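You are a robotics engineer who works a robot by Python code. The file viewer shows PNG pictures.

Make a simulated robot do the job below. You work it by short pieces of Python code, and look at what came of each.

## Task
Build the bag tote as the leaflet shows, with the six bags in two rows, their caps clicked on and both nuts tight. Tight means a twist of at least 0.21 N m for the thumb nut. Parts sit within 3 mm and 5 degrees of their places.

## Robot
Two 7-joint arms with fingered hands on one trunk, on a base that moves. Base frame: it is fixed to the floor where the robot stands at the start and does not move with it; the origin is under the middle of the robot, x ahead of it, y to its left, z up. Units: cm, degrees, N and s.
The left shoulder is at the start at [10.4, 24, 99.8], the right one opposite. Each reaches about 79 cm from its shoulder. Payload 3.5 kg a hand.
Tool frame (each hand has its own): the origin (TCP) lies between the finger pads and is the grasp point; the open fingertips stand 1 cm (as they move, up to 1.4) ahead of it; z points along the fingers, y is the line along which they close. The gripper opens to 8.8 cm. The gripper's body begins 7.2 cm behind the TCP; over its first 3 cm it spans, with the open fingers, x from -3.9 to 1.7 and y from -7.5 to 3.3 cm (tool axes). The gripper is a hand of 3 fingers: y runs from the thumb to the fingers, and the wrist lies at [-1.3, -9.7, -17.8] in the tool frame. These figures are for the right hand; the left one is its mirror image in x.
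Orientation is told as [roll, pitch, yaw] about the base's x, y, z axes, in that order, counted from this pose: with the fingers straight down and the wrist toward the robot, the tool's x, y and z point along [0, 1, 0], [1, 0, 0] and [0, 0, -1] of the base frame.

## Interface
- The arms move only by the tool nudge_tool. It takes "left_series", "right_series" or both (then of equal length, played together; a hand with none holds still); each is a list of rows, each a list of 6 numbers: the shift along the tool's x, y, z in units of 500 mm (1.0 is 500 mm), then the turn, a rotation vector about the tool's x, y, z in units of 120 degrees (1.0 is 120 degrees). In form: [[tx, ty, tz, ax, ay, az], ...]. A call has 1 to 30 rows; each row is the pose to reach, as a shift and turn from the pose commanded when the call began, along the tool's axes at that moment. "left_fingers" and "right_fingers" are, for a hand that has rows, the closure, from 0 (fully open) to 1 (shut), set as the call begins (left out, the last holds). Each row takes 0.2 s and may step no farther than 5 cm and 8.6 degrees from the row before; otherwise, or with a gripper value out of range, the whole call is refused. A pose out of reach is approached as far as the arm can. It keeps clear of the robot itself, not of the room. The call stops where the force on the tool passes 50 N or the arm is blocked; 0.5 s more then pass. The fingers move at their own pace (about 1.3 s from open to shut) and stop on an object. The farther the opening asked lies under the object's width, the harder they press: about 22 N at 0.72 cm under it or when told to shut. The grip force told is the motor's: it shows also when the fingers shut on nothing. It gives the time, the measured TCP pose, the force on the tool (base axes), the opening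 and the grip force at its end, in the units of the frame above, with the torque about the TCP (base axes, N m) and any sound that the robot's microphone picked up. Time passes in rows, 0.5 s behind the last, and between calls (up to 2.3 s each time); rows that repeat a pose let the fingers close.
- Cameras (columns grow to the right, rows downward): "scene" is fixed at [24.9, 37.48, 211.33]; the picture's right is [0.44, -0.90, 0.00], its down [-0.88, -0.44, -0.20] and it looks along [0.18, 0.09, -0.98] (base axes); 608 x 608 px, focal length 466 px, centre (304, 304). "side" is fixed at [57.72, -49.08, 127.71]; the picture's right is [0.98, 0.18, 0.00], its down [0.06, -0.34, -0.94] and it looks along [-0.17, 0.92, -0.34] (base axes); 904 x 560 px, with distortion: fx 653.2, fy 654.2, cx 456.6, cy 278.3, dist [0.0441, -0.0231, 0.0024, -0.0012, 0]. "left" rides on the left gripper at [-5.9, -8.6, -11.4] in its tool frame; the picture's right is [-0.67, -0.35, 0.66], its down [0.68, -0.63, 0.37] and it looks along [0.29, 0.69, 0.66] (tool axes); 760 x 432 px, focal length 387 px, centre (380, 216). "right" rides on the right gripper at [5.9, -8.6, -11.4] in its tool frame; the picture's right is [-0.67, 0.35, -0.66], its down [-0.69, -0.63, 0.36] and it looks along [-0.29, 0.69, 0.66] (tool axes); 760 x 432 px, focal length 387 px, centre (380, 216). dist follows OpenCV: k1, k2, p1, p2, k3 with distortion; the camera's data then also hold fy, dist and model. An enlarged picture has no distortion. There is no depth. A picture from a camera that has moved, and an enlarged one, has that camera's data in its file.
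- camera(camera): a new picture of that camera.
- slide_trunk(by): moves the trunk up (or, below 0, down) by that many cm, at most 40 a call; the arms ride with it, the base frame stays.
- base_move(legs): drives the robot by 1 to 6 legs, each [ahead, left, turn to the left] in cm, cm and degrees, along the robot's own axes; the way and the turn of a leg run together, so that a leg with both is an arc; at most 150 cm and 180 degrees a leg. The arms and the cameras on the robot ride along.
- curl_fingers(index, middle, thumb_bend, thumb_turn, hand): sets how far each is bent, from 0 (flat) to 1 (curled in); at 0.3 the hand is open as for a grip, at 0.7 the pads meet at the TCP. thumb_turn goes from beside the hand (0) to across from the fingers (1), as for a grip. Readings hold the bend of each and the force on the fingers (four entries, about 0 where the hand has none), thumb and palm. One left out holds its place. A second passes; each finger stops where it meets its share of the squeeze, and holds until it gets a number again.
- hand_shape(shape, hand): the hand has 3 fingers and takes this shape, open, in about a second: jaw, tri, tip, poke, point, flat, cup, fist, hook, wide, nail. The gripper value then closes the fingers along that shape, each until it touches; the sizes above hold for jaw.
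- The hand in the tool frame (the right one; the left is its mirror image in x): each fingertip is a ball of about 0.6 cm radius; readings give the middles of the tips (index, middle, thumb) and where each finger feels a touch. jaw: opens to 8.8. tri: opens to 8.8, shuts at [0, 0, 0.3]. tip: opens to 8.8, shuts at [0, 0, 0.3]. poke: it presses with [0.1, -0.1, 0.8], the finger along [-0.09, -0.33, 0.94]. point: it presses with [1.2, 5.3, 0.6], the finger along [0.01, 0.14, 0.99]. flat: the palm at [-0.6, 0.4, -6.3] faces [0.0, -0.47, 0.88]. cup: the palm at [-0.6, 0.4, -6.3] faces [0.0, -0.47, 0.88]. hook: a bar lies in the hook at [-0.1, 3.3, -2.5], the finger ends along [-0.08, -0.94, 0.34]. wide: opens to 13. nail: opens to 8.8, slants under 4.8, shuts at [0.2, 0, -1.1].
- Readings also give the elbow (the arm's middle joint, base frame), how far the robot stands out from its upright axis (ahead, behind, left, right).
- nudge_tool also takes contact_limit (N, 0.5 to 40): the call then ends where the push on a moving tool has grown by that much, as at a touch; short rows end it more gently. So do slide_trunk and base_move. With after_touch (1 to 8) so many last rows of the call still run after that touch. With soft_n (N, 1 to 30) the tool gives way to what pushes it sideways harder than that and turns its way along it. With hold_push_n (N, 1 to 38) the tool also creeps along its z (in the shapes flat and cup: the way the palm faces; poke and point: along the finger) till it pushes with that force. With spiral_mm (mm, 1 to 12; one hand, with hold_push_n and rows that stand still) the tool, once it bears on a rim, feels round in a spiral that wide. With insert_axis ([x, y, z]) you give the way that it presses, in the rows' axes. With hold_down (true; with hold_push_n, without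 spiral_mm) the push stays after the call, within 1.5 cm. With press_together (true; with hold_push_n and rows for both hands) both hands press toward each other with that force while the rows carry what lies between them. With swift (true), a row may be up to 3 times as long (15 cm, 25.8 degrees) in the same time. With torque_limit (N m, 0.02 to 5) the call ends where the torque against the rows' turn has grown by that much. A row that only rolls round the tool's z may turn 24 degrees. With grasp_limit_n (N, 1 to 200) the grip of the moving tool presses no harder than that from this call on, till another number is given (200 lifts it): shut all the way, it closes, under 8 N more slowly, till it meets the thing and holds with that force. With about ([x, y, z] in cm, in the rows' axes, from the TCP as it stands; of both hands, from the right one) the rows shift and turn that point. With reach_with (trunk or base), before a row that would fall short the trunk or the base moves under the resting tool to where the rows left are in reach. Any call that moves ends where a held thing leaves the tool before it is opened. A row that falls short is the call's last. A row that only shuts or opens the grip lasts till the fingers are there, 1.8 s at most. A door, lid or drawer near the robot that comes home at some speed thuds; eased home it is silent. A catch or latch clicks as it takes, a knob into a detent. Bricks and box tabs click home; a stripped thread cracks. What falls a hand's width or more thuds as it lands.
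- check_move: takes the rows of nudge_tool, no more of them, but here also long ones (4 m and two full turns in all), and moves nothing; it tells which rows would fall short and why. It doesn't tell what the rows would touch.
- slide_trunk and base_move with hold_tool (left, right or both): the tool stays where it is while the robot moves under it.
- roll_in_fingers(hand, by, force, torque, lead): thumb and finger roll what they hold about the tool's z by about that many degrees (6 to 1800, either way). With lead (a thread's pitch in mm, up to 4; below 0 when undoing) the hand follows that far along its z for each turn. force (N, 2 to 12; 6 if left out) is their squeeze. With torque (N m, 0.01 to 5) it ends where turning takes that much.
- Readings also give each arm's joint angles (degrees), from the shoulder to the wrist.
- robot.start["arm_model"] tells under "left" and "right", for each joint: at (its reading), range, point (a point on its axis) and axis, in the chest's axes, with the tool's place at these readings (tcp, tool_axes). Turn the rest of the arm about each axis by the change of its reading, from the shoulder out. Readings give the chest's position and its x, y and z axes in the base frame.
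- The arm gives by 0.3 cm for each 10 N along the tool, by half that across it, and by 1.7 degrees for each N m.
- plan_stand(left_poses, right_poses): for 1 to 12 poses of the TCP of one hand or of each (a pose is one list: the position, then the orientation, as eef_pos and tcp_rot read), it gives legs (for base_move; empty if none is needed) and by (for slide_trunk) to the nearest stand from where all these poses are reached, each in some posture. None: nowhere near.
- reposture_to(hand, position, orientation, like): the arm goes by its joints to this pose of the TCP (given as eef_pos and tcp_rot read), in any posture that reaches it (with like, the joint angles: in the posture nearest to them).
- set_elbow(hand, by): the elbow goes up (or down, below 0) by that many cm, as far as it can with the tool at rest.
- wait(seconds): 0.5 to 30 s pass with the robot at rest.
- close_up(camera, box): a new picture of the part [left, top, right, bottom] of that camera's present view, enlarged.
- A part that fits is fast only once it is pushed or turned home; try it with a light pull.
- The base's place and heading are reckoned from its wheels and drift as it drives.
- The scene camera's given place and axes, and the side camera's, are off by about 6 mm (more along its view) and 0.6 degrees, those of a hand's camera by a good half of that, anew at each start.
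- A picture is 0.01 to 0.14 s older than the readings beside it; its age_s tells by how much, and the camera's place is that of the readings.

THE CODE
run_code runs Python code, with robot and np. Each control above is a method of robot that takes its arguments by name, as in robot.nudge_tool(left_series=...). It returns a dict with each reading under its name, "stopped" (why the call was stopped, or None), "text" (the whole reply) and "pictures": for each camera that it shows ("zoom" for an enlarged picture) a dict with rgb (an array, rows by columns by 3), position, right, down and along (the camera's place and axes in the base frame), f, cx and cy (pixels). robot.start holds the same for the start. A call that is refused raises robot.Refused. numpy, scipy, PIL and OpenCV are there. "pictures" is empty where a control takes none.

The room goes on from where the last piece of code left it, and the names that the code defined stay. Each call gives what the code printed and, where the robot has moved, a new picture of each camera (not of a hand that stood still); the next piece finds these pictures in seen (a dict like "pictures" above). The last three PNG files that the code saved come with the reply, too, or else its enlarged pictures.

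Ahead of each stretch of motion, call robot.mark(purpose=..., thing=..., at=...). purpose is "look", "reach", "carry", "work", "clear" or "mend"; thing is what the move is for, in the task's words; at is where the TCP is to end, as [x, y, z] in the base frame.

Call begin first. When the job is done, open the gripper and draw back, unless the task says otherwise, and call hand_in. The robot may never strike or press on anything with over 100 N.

Request:
begin()

```text
The code runs in /workdir/runs/start0.
clock: 0.0
left_eef_pos: [37.35, 41.81, 115.65]
left_tcp_rot: [-0.1, 0.0, 0.0]
left_ft_force: [-0.6, 1.0, 0.8]
left_ft_torque: [0.0, 0.02, 0.0]
left_width: 8.77
left_gripper_force: 0.1
left_shape: jaw
left_bend: [0.3, 0.3, 0.3, 0.97]
left_finger forces: [0.0, 0.1, 0.1, 0.0, 0.0, 0.1]
left_fingertips: [[-0.46, 4.83, 0.19], [0.86, 4.99, 0.41], [0.03, -5.0, 0.1]]
left_joint angles: [-5.5, 105.5, 86.4, 99.4, 161.8, -145.9, 85.0]
left_elbow: [13.97, 52.44, 109.71]
right_eef_pos: [34.2, 3.54, 120.03]
right_tcp_rot: [0.0, 0.1, 0.0]
right_ft_force: [0.5, 0.1, 0.4]
right_ft_torque: [-0.04, 0.0, 0.01]
right_width: 8.75
right_gripper_force: 0.0
right_shape: jaw
right_bend: [0.3, 0.3, 0.3, 0.97]
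right_finger forces: [0.1, 0.0, 0.0, 0.1, 0.1, 0.0]
right_fingertips: [[0.52, 4.84, 0.17], [-0.92, 5.0, 0.27], [0.02, -5.05, 0.13]]
right_joint angles: [169.9, 44.5, -76.4, 93.6, -109.8, 128.2, -137.4]
right_elbow: [25.88, -25.58, 130.32]
trunk travel left (down, up): [-10.0, 35.5]
robot x, y, heading: [-0.19, 0.03, 0.0]
stands out: [43.7, 24.1, 58.8, 31.1]
chest position: [7.14, -0.0, 100.86]
chest axes: [[0.9452, -0.0005, -0.3265], [0.0, 1.0, -0.0016], [0.3265, 0.0016, 0.9452]]
at 0 s; pictures: scene, right, left, side
```

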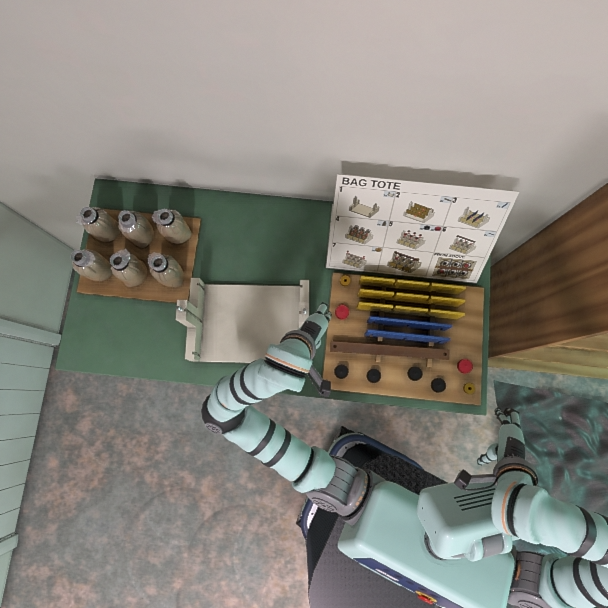

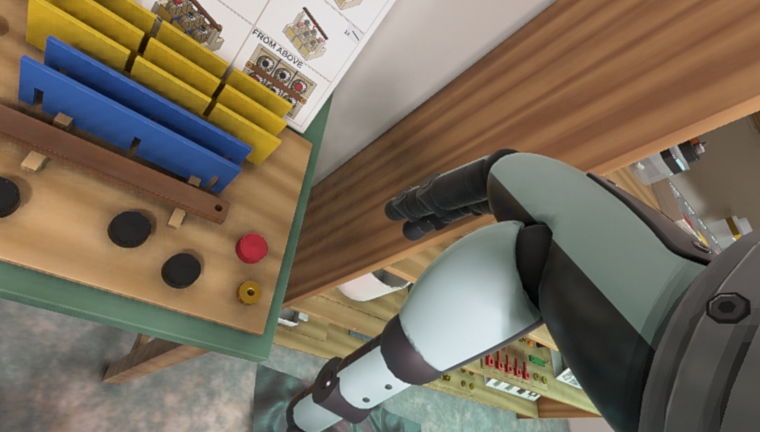

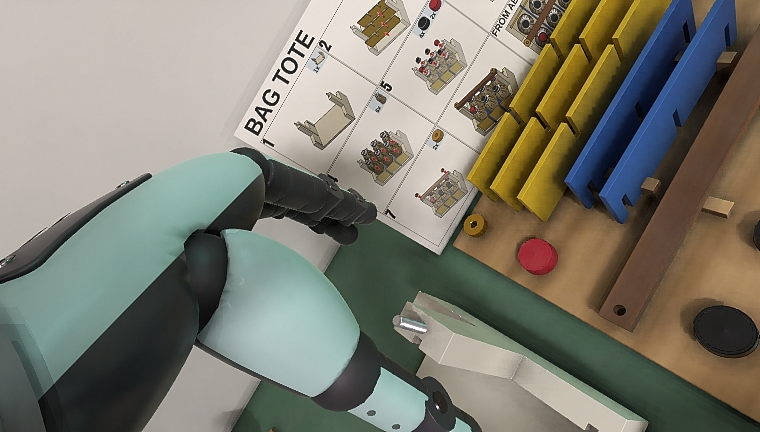

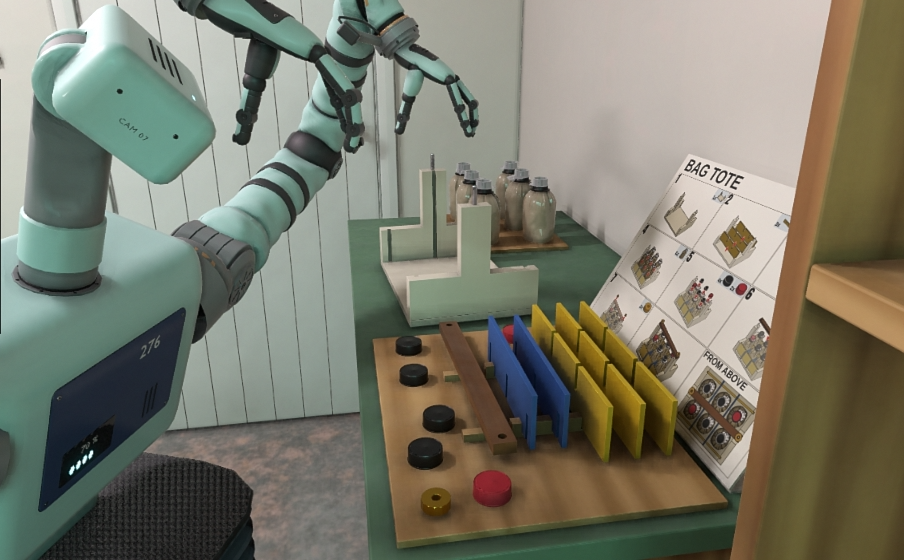

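```python
from PIL import Image
import cv2, json
def save(p,name,scale=1):
    im=Image.fromarray(p['rgb'] if isinstance(p,dict) else p)
    if scale!=1: im=im.resize((int(im.width*scale),int(im.height*scale)),Image.LANCZOS)
    im.save(name)
print(robot.start.keys())
r=robot.close_up(camera='scene',box=[322,168,522,288])
print(r['text']); z=r['pictures']['zoom']; print(z['rgb'].shape,{k:v for k,v in z.items() if k!='rgb'})
save(z,'a.png')
r=robot.close_up(camera='left',box=[220,0,580,260]); save(r['pictures']['zoom'],'b.png')
r=robot.close_up(camera='side',box=[580,145,810,500]); save(r['pictures']['zoom'],'c.png')
print(robot.start['arm_model'])
```

```text
dict_keys(['stopped', 'text', 'clock', 'left_eef_pos', 'left_tcp_rot', 'left_ft_force', 'left_ft_torque', 'left_width', 'left_gripper_force', 'left_shape', 'left_bend', 'left_finger forces', 'left_fingertips', 'left_joint angles', 'left_elbow', 'right_eef_pos', 'right_tcp_rot', 'right_ft_force', 'right_ft_torque', 'right_width', 'right_gripper_force', 'right_shape', 'right_bend', 'right_finger forces', 'right_fingertips', 'right_joint angles', 'right_elbow', 'trunk travel left (down, up)', 'robot x, y, heading', 'stands out', 'chest position', 'chest axes', 'pictures', 'arm_model'])
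3.04 times; it has an f, cx and cy of its own
(608, 608, 3) {'position': array([ 24.9 ,  37.48, 211.33]), 'right': array([ 0.4445, -0.8958,  0.    ]), 'down': array([-0.8768, -0.4351, -0.2046]), 'along': array([ 0.1832,  0.0909, -0.9789]), 'f': 1417.8, 'cx': -54.7, 'cy': 535.0, 'age_s': 0.035}
{'left': {'at': [-5.49, 105.45, 86.35, 99.36, 161.75, -145.88, 85.04], 'range': [[-66.0, 170.0], [-23.0, 147.0], [-147.0, 147.0], [2.0, 144.0], [-164.0, 164.0], [-164.0, 164.0], [-172.0, 172.0]], 'point': [[3.65, 17.14, 0.07], [3.45, 23.87, 0.09], [3.41, 32.58, 2.51], [3.77, 52.12, 10.91], [5.25, 50.92, 20.31], [8.25, 42.81, 37.72], [12.82, 42.83, 34.66]], 'axis': [[0.0014, -0.9549, -0.297], [0.9957, 0.0289, -0.0882], [0.0042, -0.9634, -0.2681], [0.9878, 0.0458, -0.1491], [-0.1545, 0.4173, -0.8955], [-0.8953, -0.075, -0.439], [-0.8311, -0.0024, 0.5561]], 'slides': [False, False, False, False, False, False, False], 'tcp': [23.25, 41.6, 24.11], 'tool_axes': [[-0.0014, 1.0, 0.0023], [0.9443, 0.0006, 0.3291], [0.3291, 0.0026, -0.9443]]}, 'right': {'at': [169.88, 44.5, -76.41, 93.6, -109.75, 128.16, -137.4], 'range': [[-66.0, 170.0], [-23.0, 147.0], [-147.0, 147.0], [2.0, 144.0], [-164.0, 164.0], [-164.0, 164.0], [-172.0, 172.0]], 'point': [[3.66, -17.47, 0.01], [4.01, -23.04, 3.78], [5.39, -24.68, 12.56], [8.18, -25.71, 33.63], [7.1, -17.13, 37.77], [3.92, 1.85, 40.56], [8.48, 1.86, 37.49]], 'axis': [[-0.0004, -0.9558, 0.294], [0.985, -0.0512, -0.1649], [0.1532, -0.1814, 0.9714], [-0.9761, -0.181, 0.1202], [-0.1633, 0.9761, 0.1433], [0.0872, 0.6392, -0.7641], [0.83, 0.0025, -0.5578]], 'slides': [False, False, False, False, False, False, False], 'tcp': [18.89, 3.17, 26.93], 'tool_axes': [[-0.0015, 1.0, 0.0022], [0.945, 0.0007, 0.3272], [0.3272, 0.0026, -0.945]]}}
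at 0 s; pictures: a.png, b.png, c.png
```

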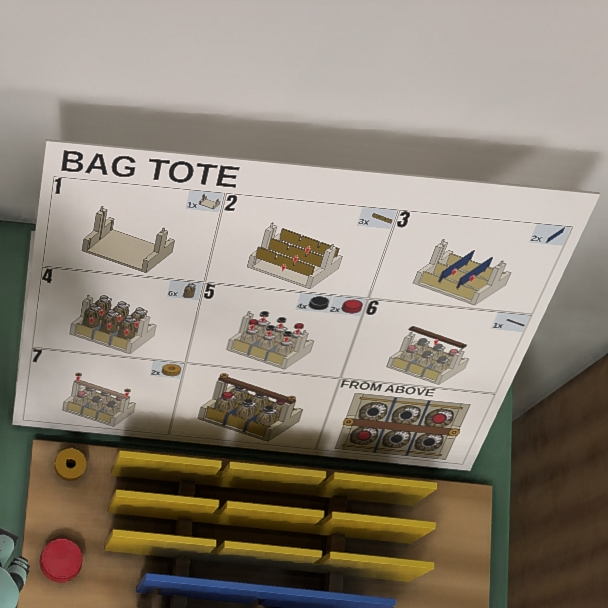

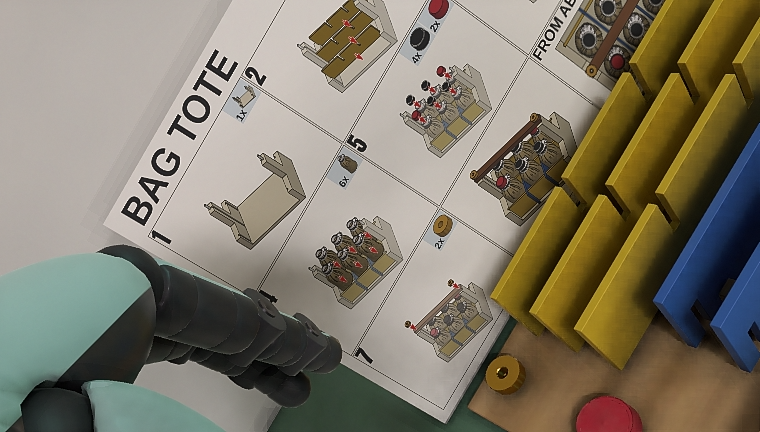

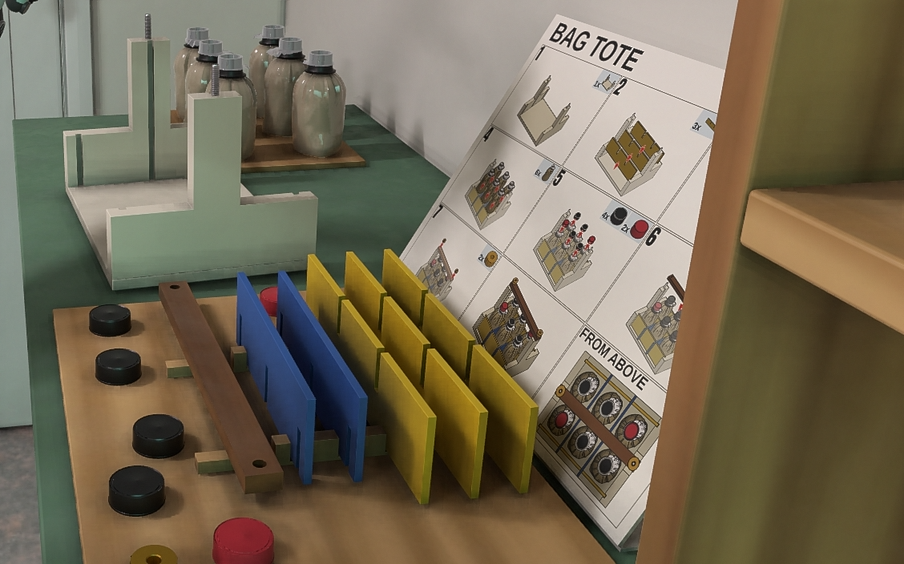

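```python
r=robot.close_up(camera='scene',box=[326,185,426,285]); save(r['pictures']['zoom'],'a.png',1.5)
r=robot.close_up(camera='scene',box=[415,185,515,285]); save(r['pictures']['zoom'],'b.png',1.5)
r=robot.close_up(camera='side',box=[650,330,790,480]); save(r['pictures']['zoom'],'c.png',1.3)
```

```text
at 0 s; pictures: a.png, b.png, c.png
```

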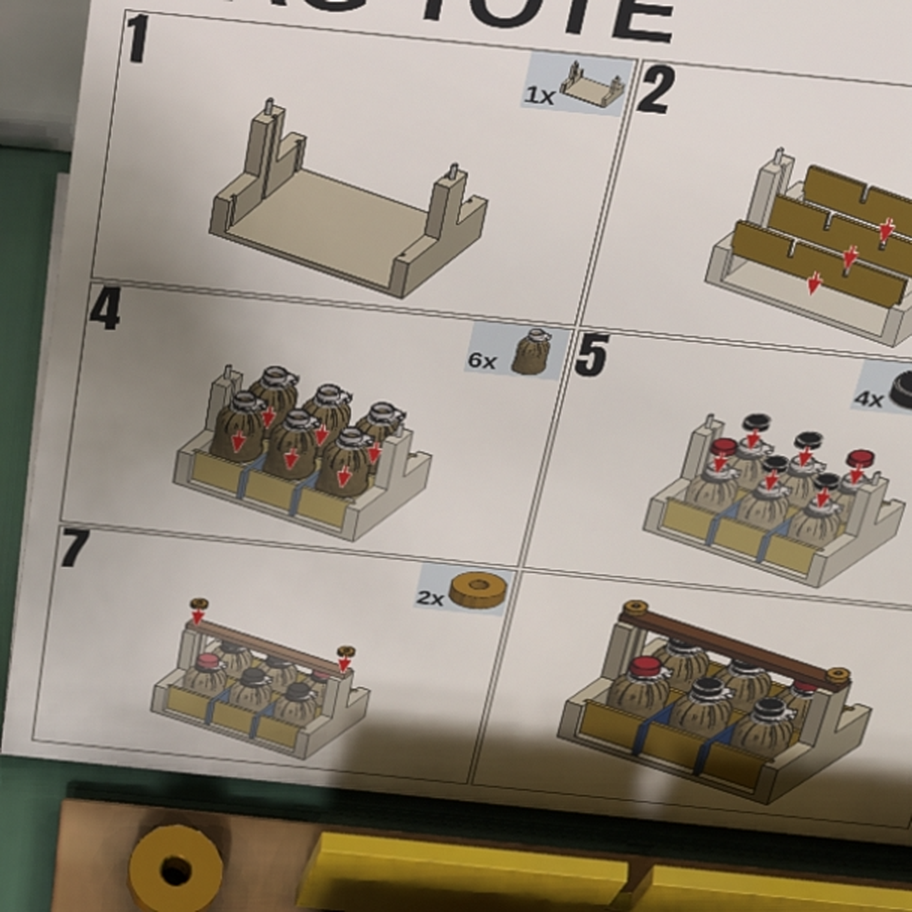

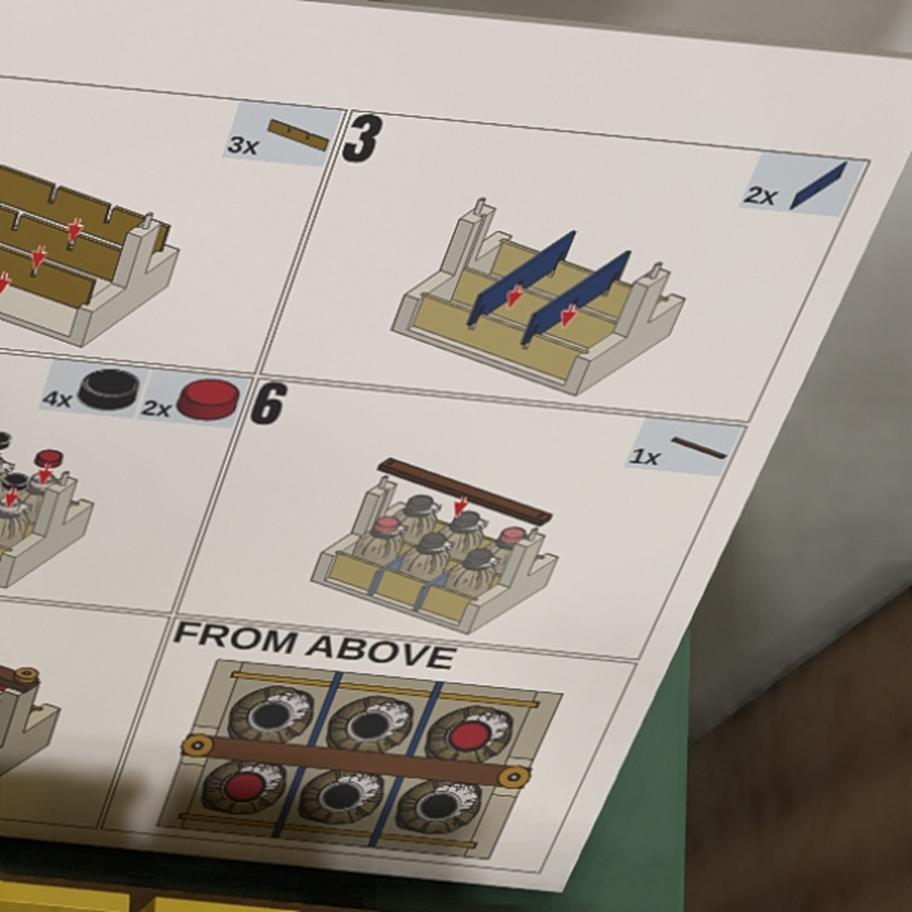

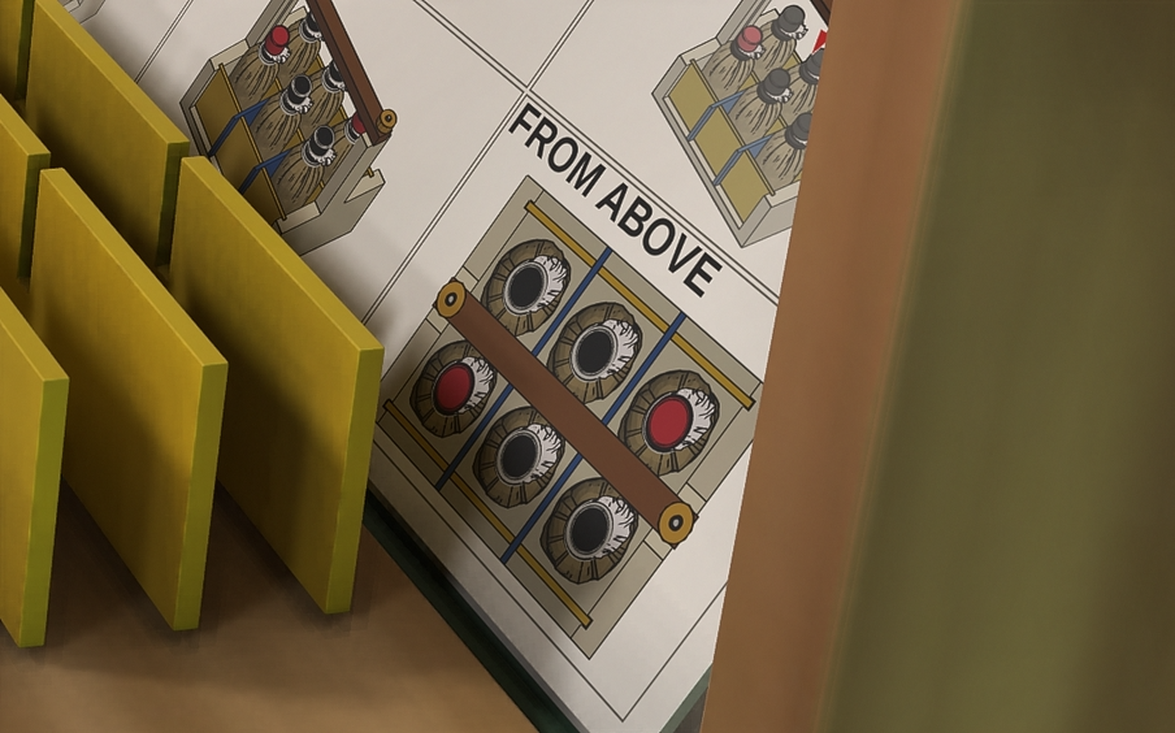

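```python
r=robot.close_up(camera='scene',box=[170,245,330,405]); save(r['pictures']['zoom'],'a.png',1.5)
r=robot.close_up(camera='scene',box=[60,180,210,330]); save(r['pictures']['zoom'],'b.png',1.5)
r=robot.close_up(camera='scene',box=[320,250,495,425]); save(r['pictures']['zoom'],'c.png',1.5)
```

```text
at 0 s; pictures: a.png, b.png, c.png
```

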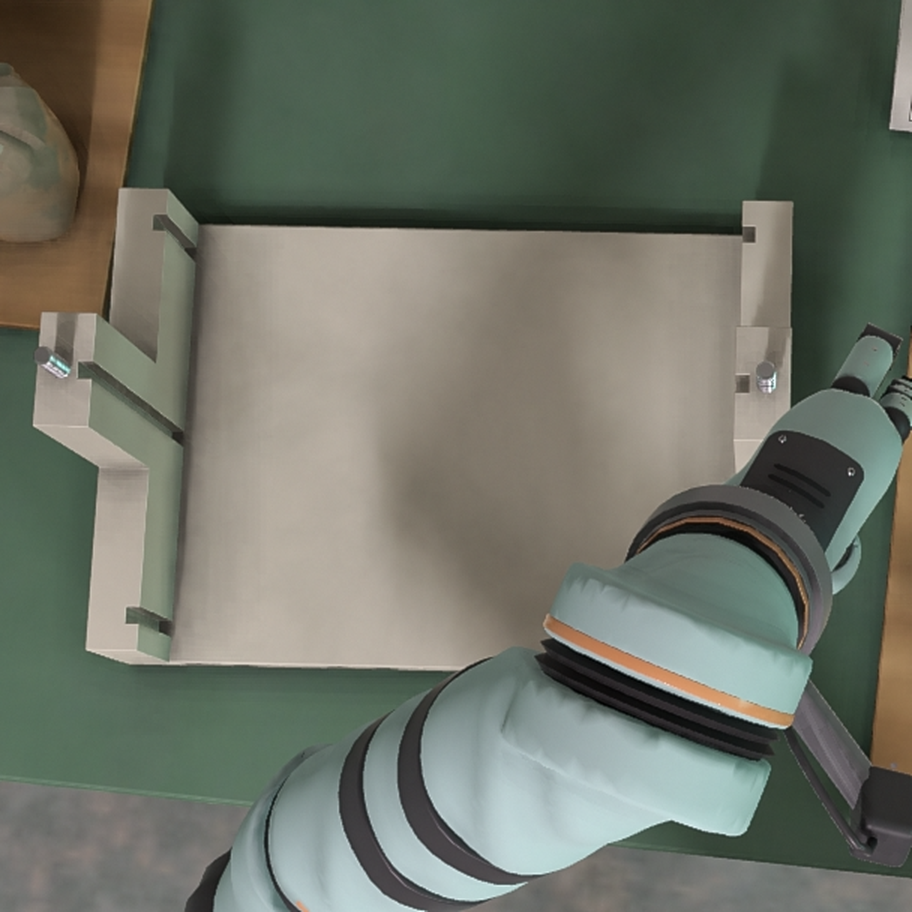

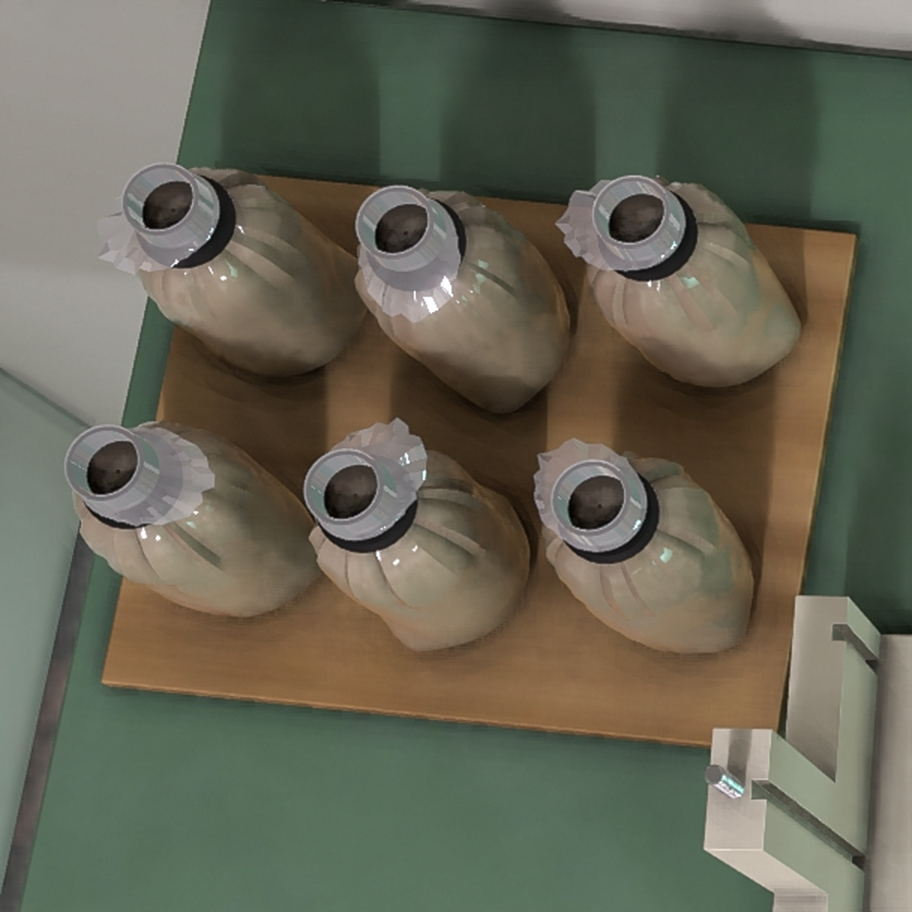

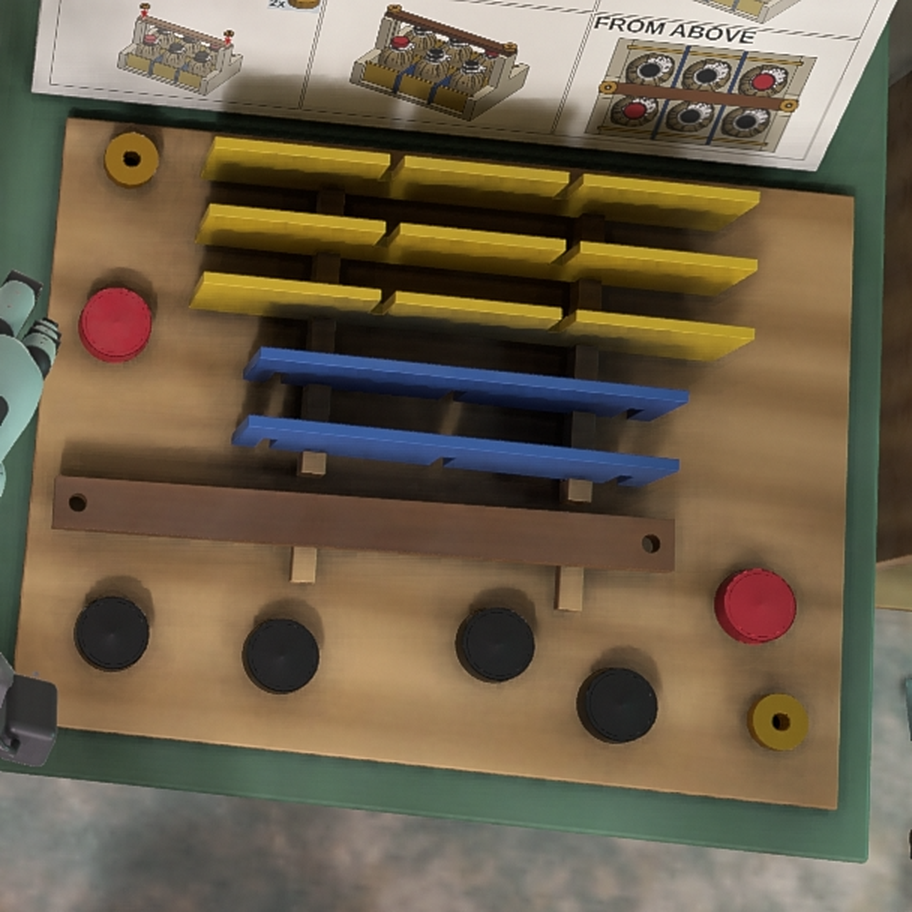

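```python
from scipy.spatial.transform import Rotation as Rot
from scipy.optimize import least_squares
from PIL import ImageDraw
np.set_printoptions(precision=2,suppress=True,linewidth=160)
Z={}
def zoom(cam,box,name,scale=1.5,grid=False,fn=None):
    r=robot.close_up(camera=cam,box=[int(b) for b in box]); p=r['pictures']['zoom']
    p=dict(p); p['cam']=cam; p['scale']=scale; Z[name]=p
    im=Image.fromarray(p['rgb']); im=im.resize((int(im.width*scale),int(im.height*scale)),Image.LANCZOS)
    if fn is not False: im.save((fn or name)+'.png')
    return p
def ray(p,u,v,scaled=True):
    s=p.get('scale',1) if scaled else 1
    u=(u+0.0)/s; v=(v+0.0)/s
    d=np.array(p['along'])+np.array(p['right'])*(u-p['cx'])/p['f']+np.array(p['down'])*(v-p['cy'])/p['f']
    return np.array(p['position'],float),d/np.linalg.norm(d)
def atz(p,u,v,z):
    o,d=ray(p,u,v); return o+d*(z-o[2])/d[2]
def tri(*obs):
    A=np.zeros((3,3));b=np.zeros(3);R=[]
    for p,u,v in obs:
        o,d=ray(p,u,v);M=np.eye(3)-np.outer(d,d);A+=M;b+=M@o;R.append((o,M))
    X=np.linalg.solve(A,b); return X,[round(float(np.linalg.norm(M@(X-o))),2) for o,M in R]
def proj(p,X,scaled=True):
    s=p.get('scale',1) if scaled else 1
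    d=np.array(X,float)-np.array(p['position']); z=d@np.array(p['along'])
    return np.stack([(p['cx']+p['f']*(d@np.array(p['right']))/z)*s,(p['cy']+p['f']*(d@np.array(p['down']))/z)*s],-1)
for k,p in robot.start['pictures'].items(): print(k,{a:b for a,b in p.items() if a!='rgb'})
zoom('side',[365,140,575,340],'s_tote',1.5)
zoom('side',[365,290,745,560],'s_tray',1.5)
zoom('left',[370,260,700,432],'l_tote',1.5)
print([(k,p['rgb'].shape,p['f'],p['cx'],p['cy']) for k,p in Z.items()])
```

```text
scene {'position': array([ 24.9 ,  37.48, 211.33]), 'right': array([ 0.44, -0.9 ,  0.  ]), 'down': array([-0.88, -0.44, -0.2 ]), 'along': array([ 0.18,  0.09, -0.98]), 'f': 466.4, 'cx': 304.0, 'cy': 304.0, 'age_s': 0.035}
right {'position': array([ 25.46,   9.41, 131.33]), 'right': array([ 0.35, -0.67,  0.66]), 'down': array([-0.63, -0.69, -0.36]), 'along': array([ 0.69, -0.29, -0.66]), 'f': 386.6, 'cx': 380.0, 'cy': 216.0, 'age_s': 0.034}
left {'position': array([ 28.78,  36.06, 127.2 ]), 'right': array([-0.35, -0.67, -0.65]), 'down': array([-0.63,  0.68, -0.37]), 'along': array([ 0.69,  0.29, -0.66]), 'f': 386.6, 'cx': 380.0, 'cy': 216.0, 'age_s': 0.033}
side {'position': array([ 57.72, -49.08, 127.71]), 'right': array([0.98, 0.18, 0.  ]), 'down': array([ 0.06, -0.34, -0.94]), 'along': array([-0.17,  0.92, -0.34]), 'f': 653.2, 'cx': 456.6, 'cy': 278.3, 'fy': 654.2, 'dist': array([ 0.04, -0.02,  0.  , -0.  ,  0.  ]), 'model': 'radial', 'age_s': 0.029}
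[('s_tote', (564, 904, 3), 1846.7, 413.9, 390.2), ('s_tray', (564, 904, 3), 1380.5, 245.6, -24.0), ('l_tote', (432, 760, 3), 890.3, 23.0, -65.5)]
at 0 s; pictures: s_tote.png, s_tray.png, l_tote.png
```

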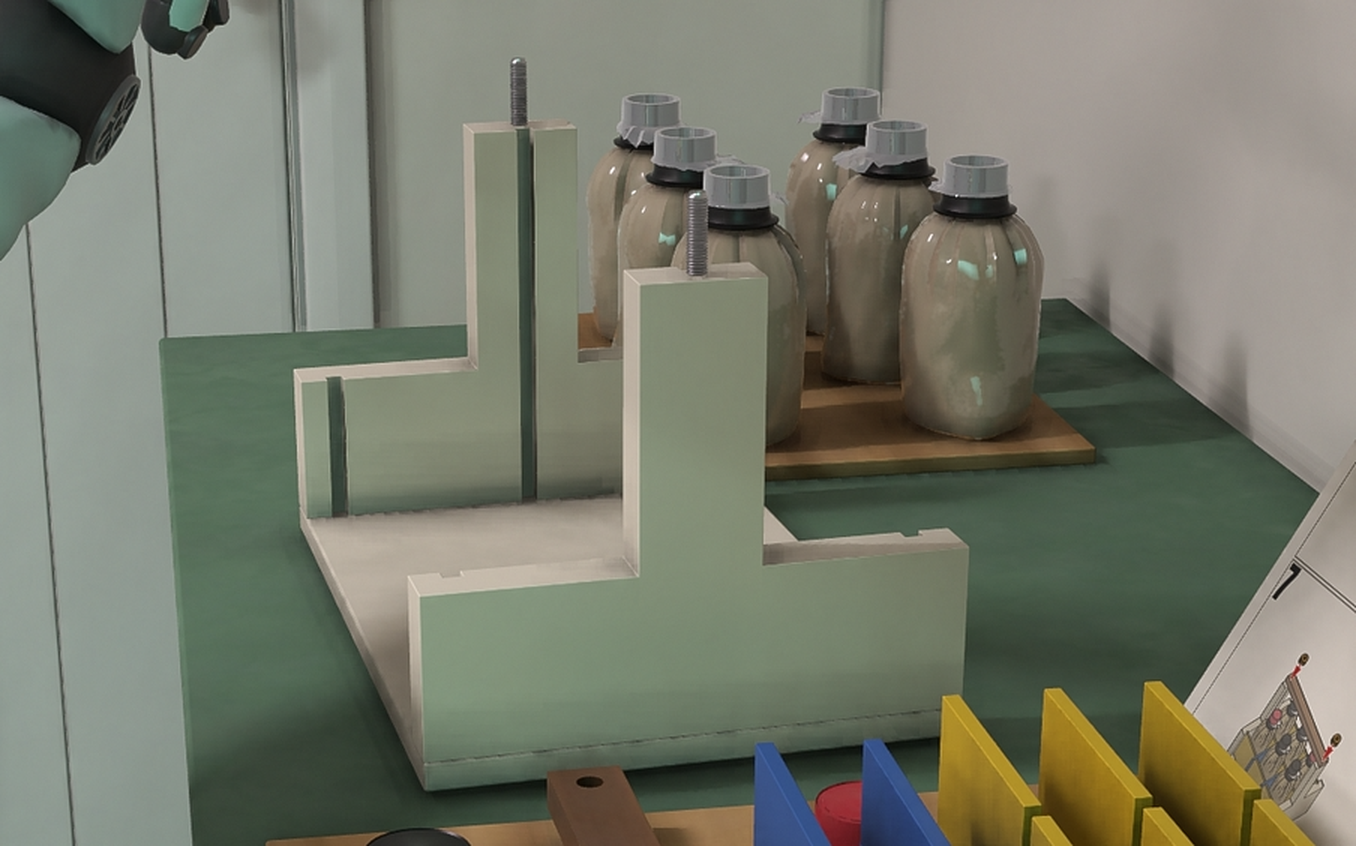

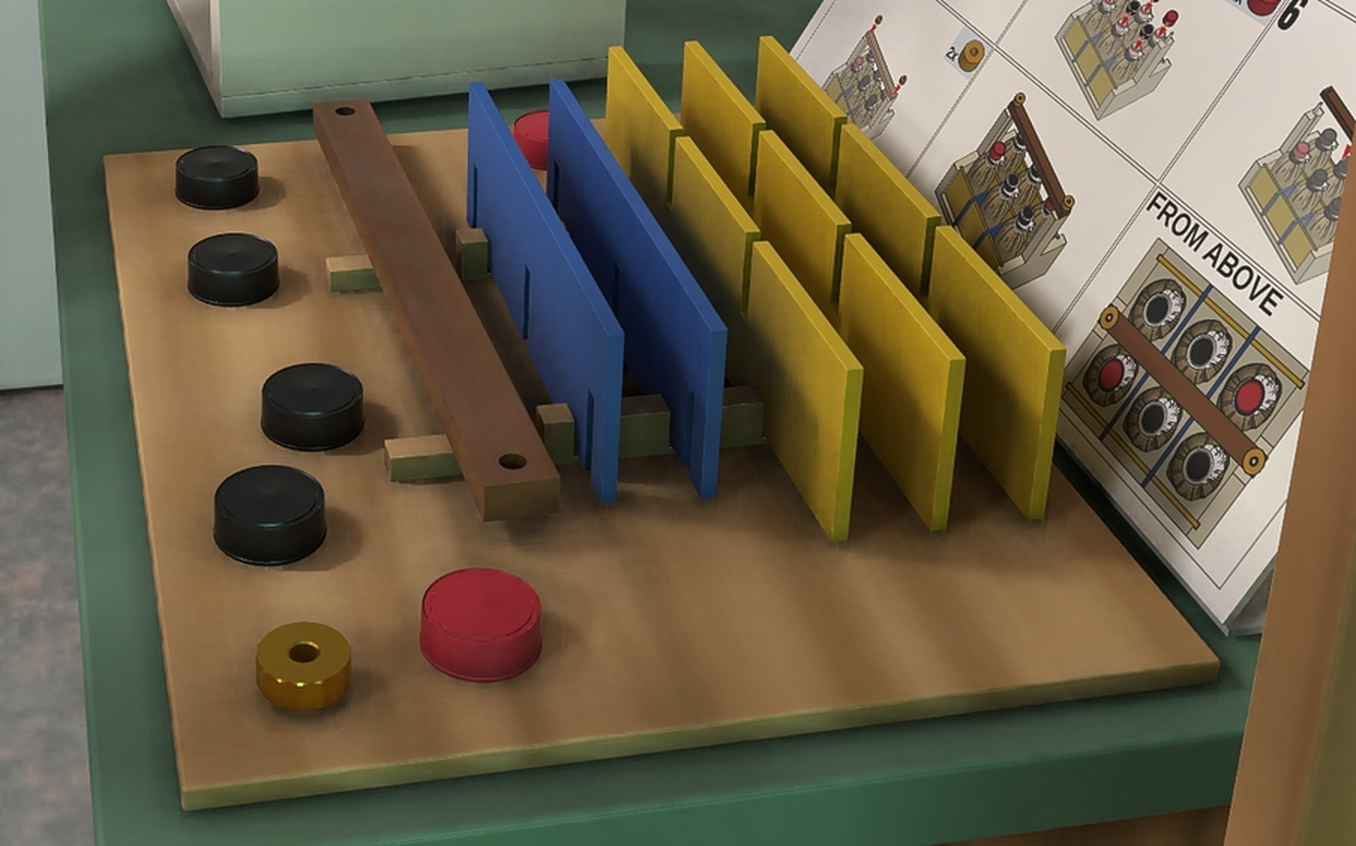

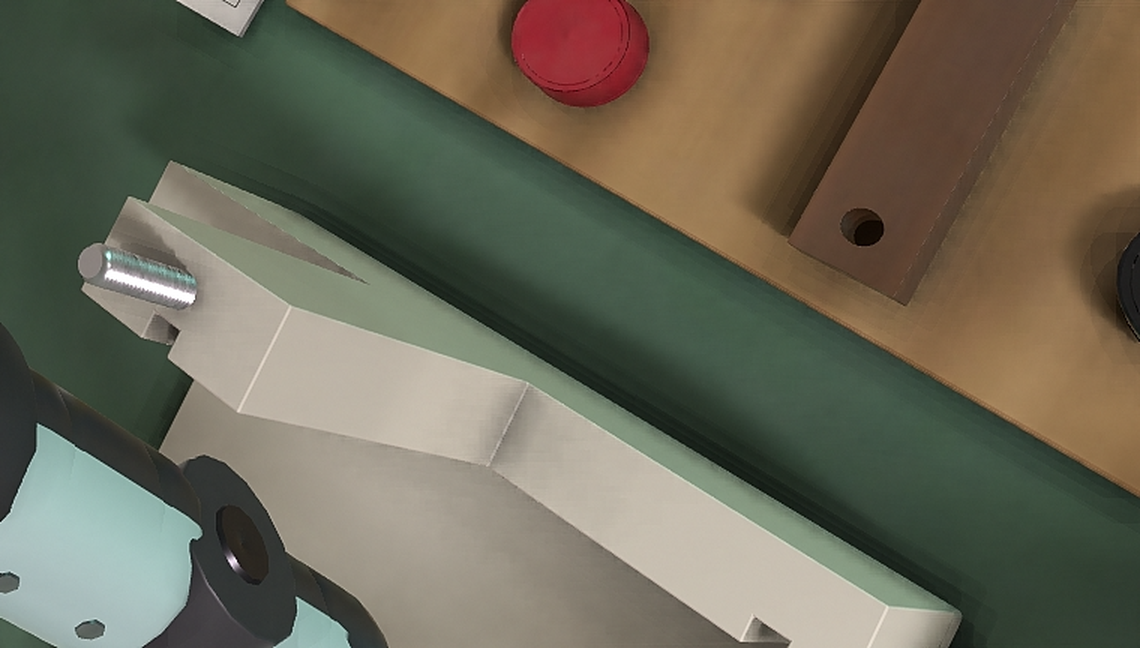

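```python
zoom('scene',[170,245,330,405],'c_tote',1.5,fn=False)
zoom('scene',[60,180,210,330],'c_bags',1.5,fn=False)
zoom('scene',[320,250,495,425],'c_tray',1.5,fn=False)
zoom('left',[440,0,760,380],'l_tray',2)
zoom('right',[0,0,340,370],'r_tray',2)
zoom('side',[215,0,505,180],'s_hands',1.5)
```

```text
at 0 s; pictures: l_tray.png, r_tray.png, s_hands.png
```

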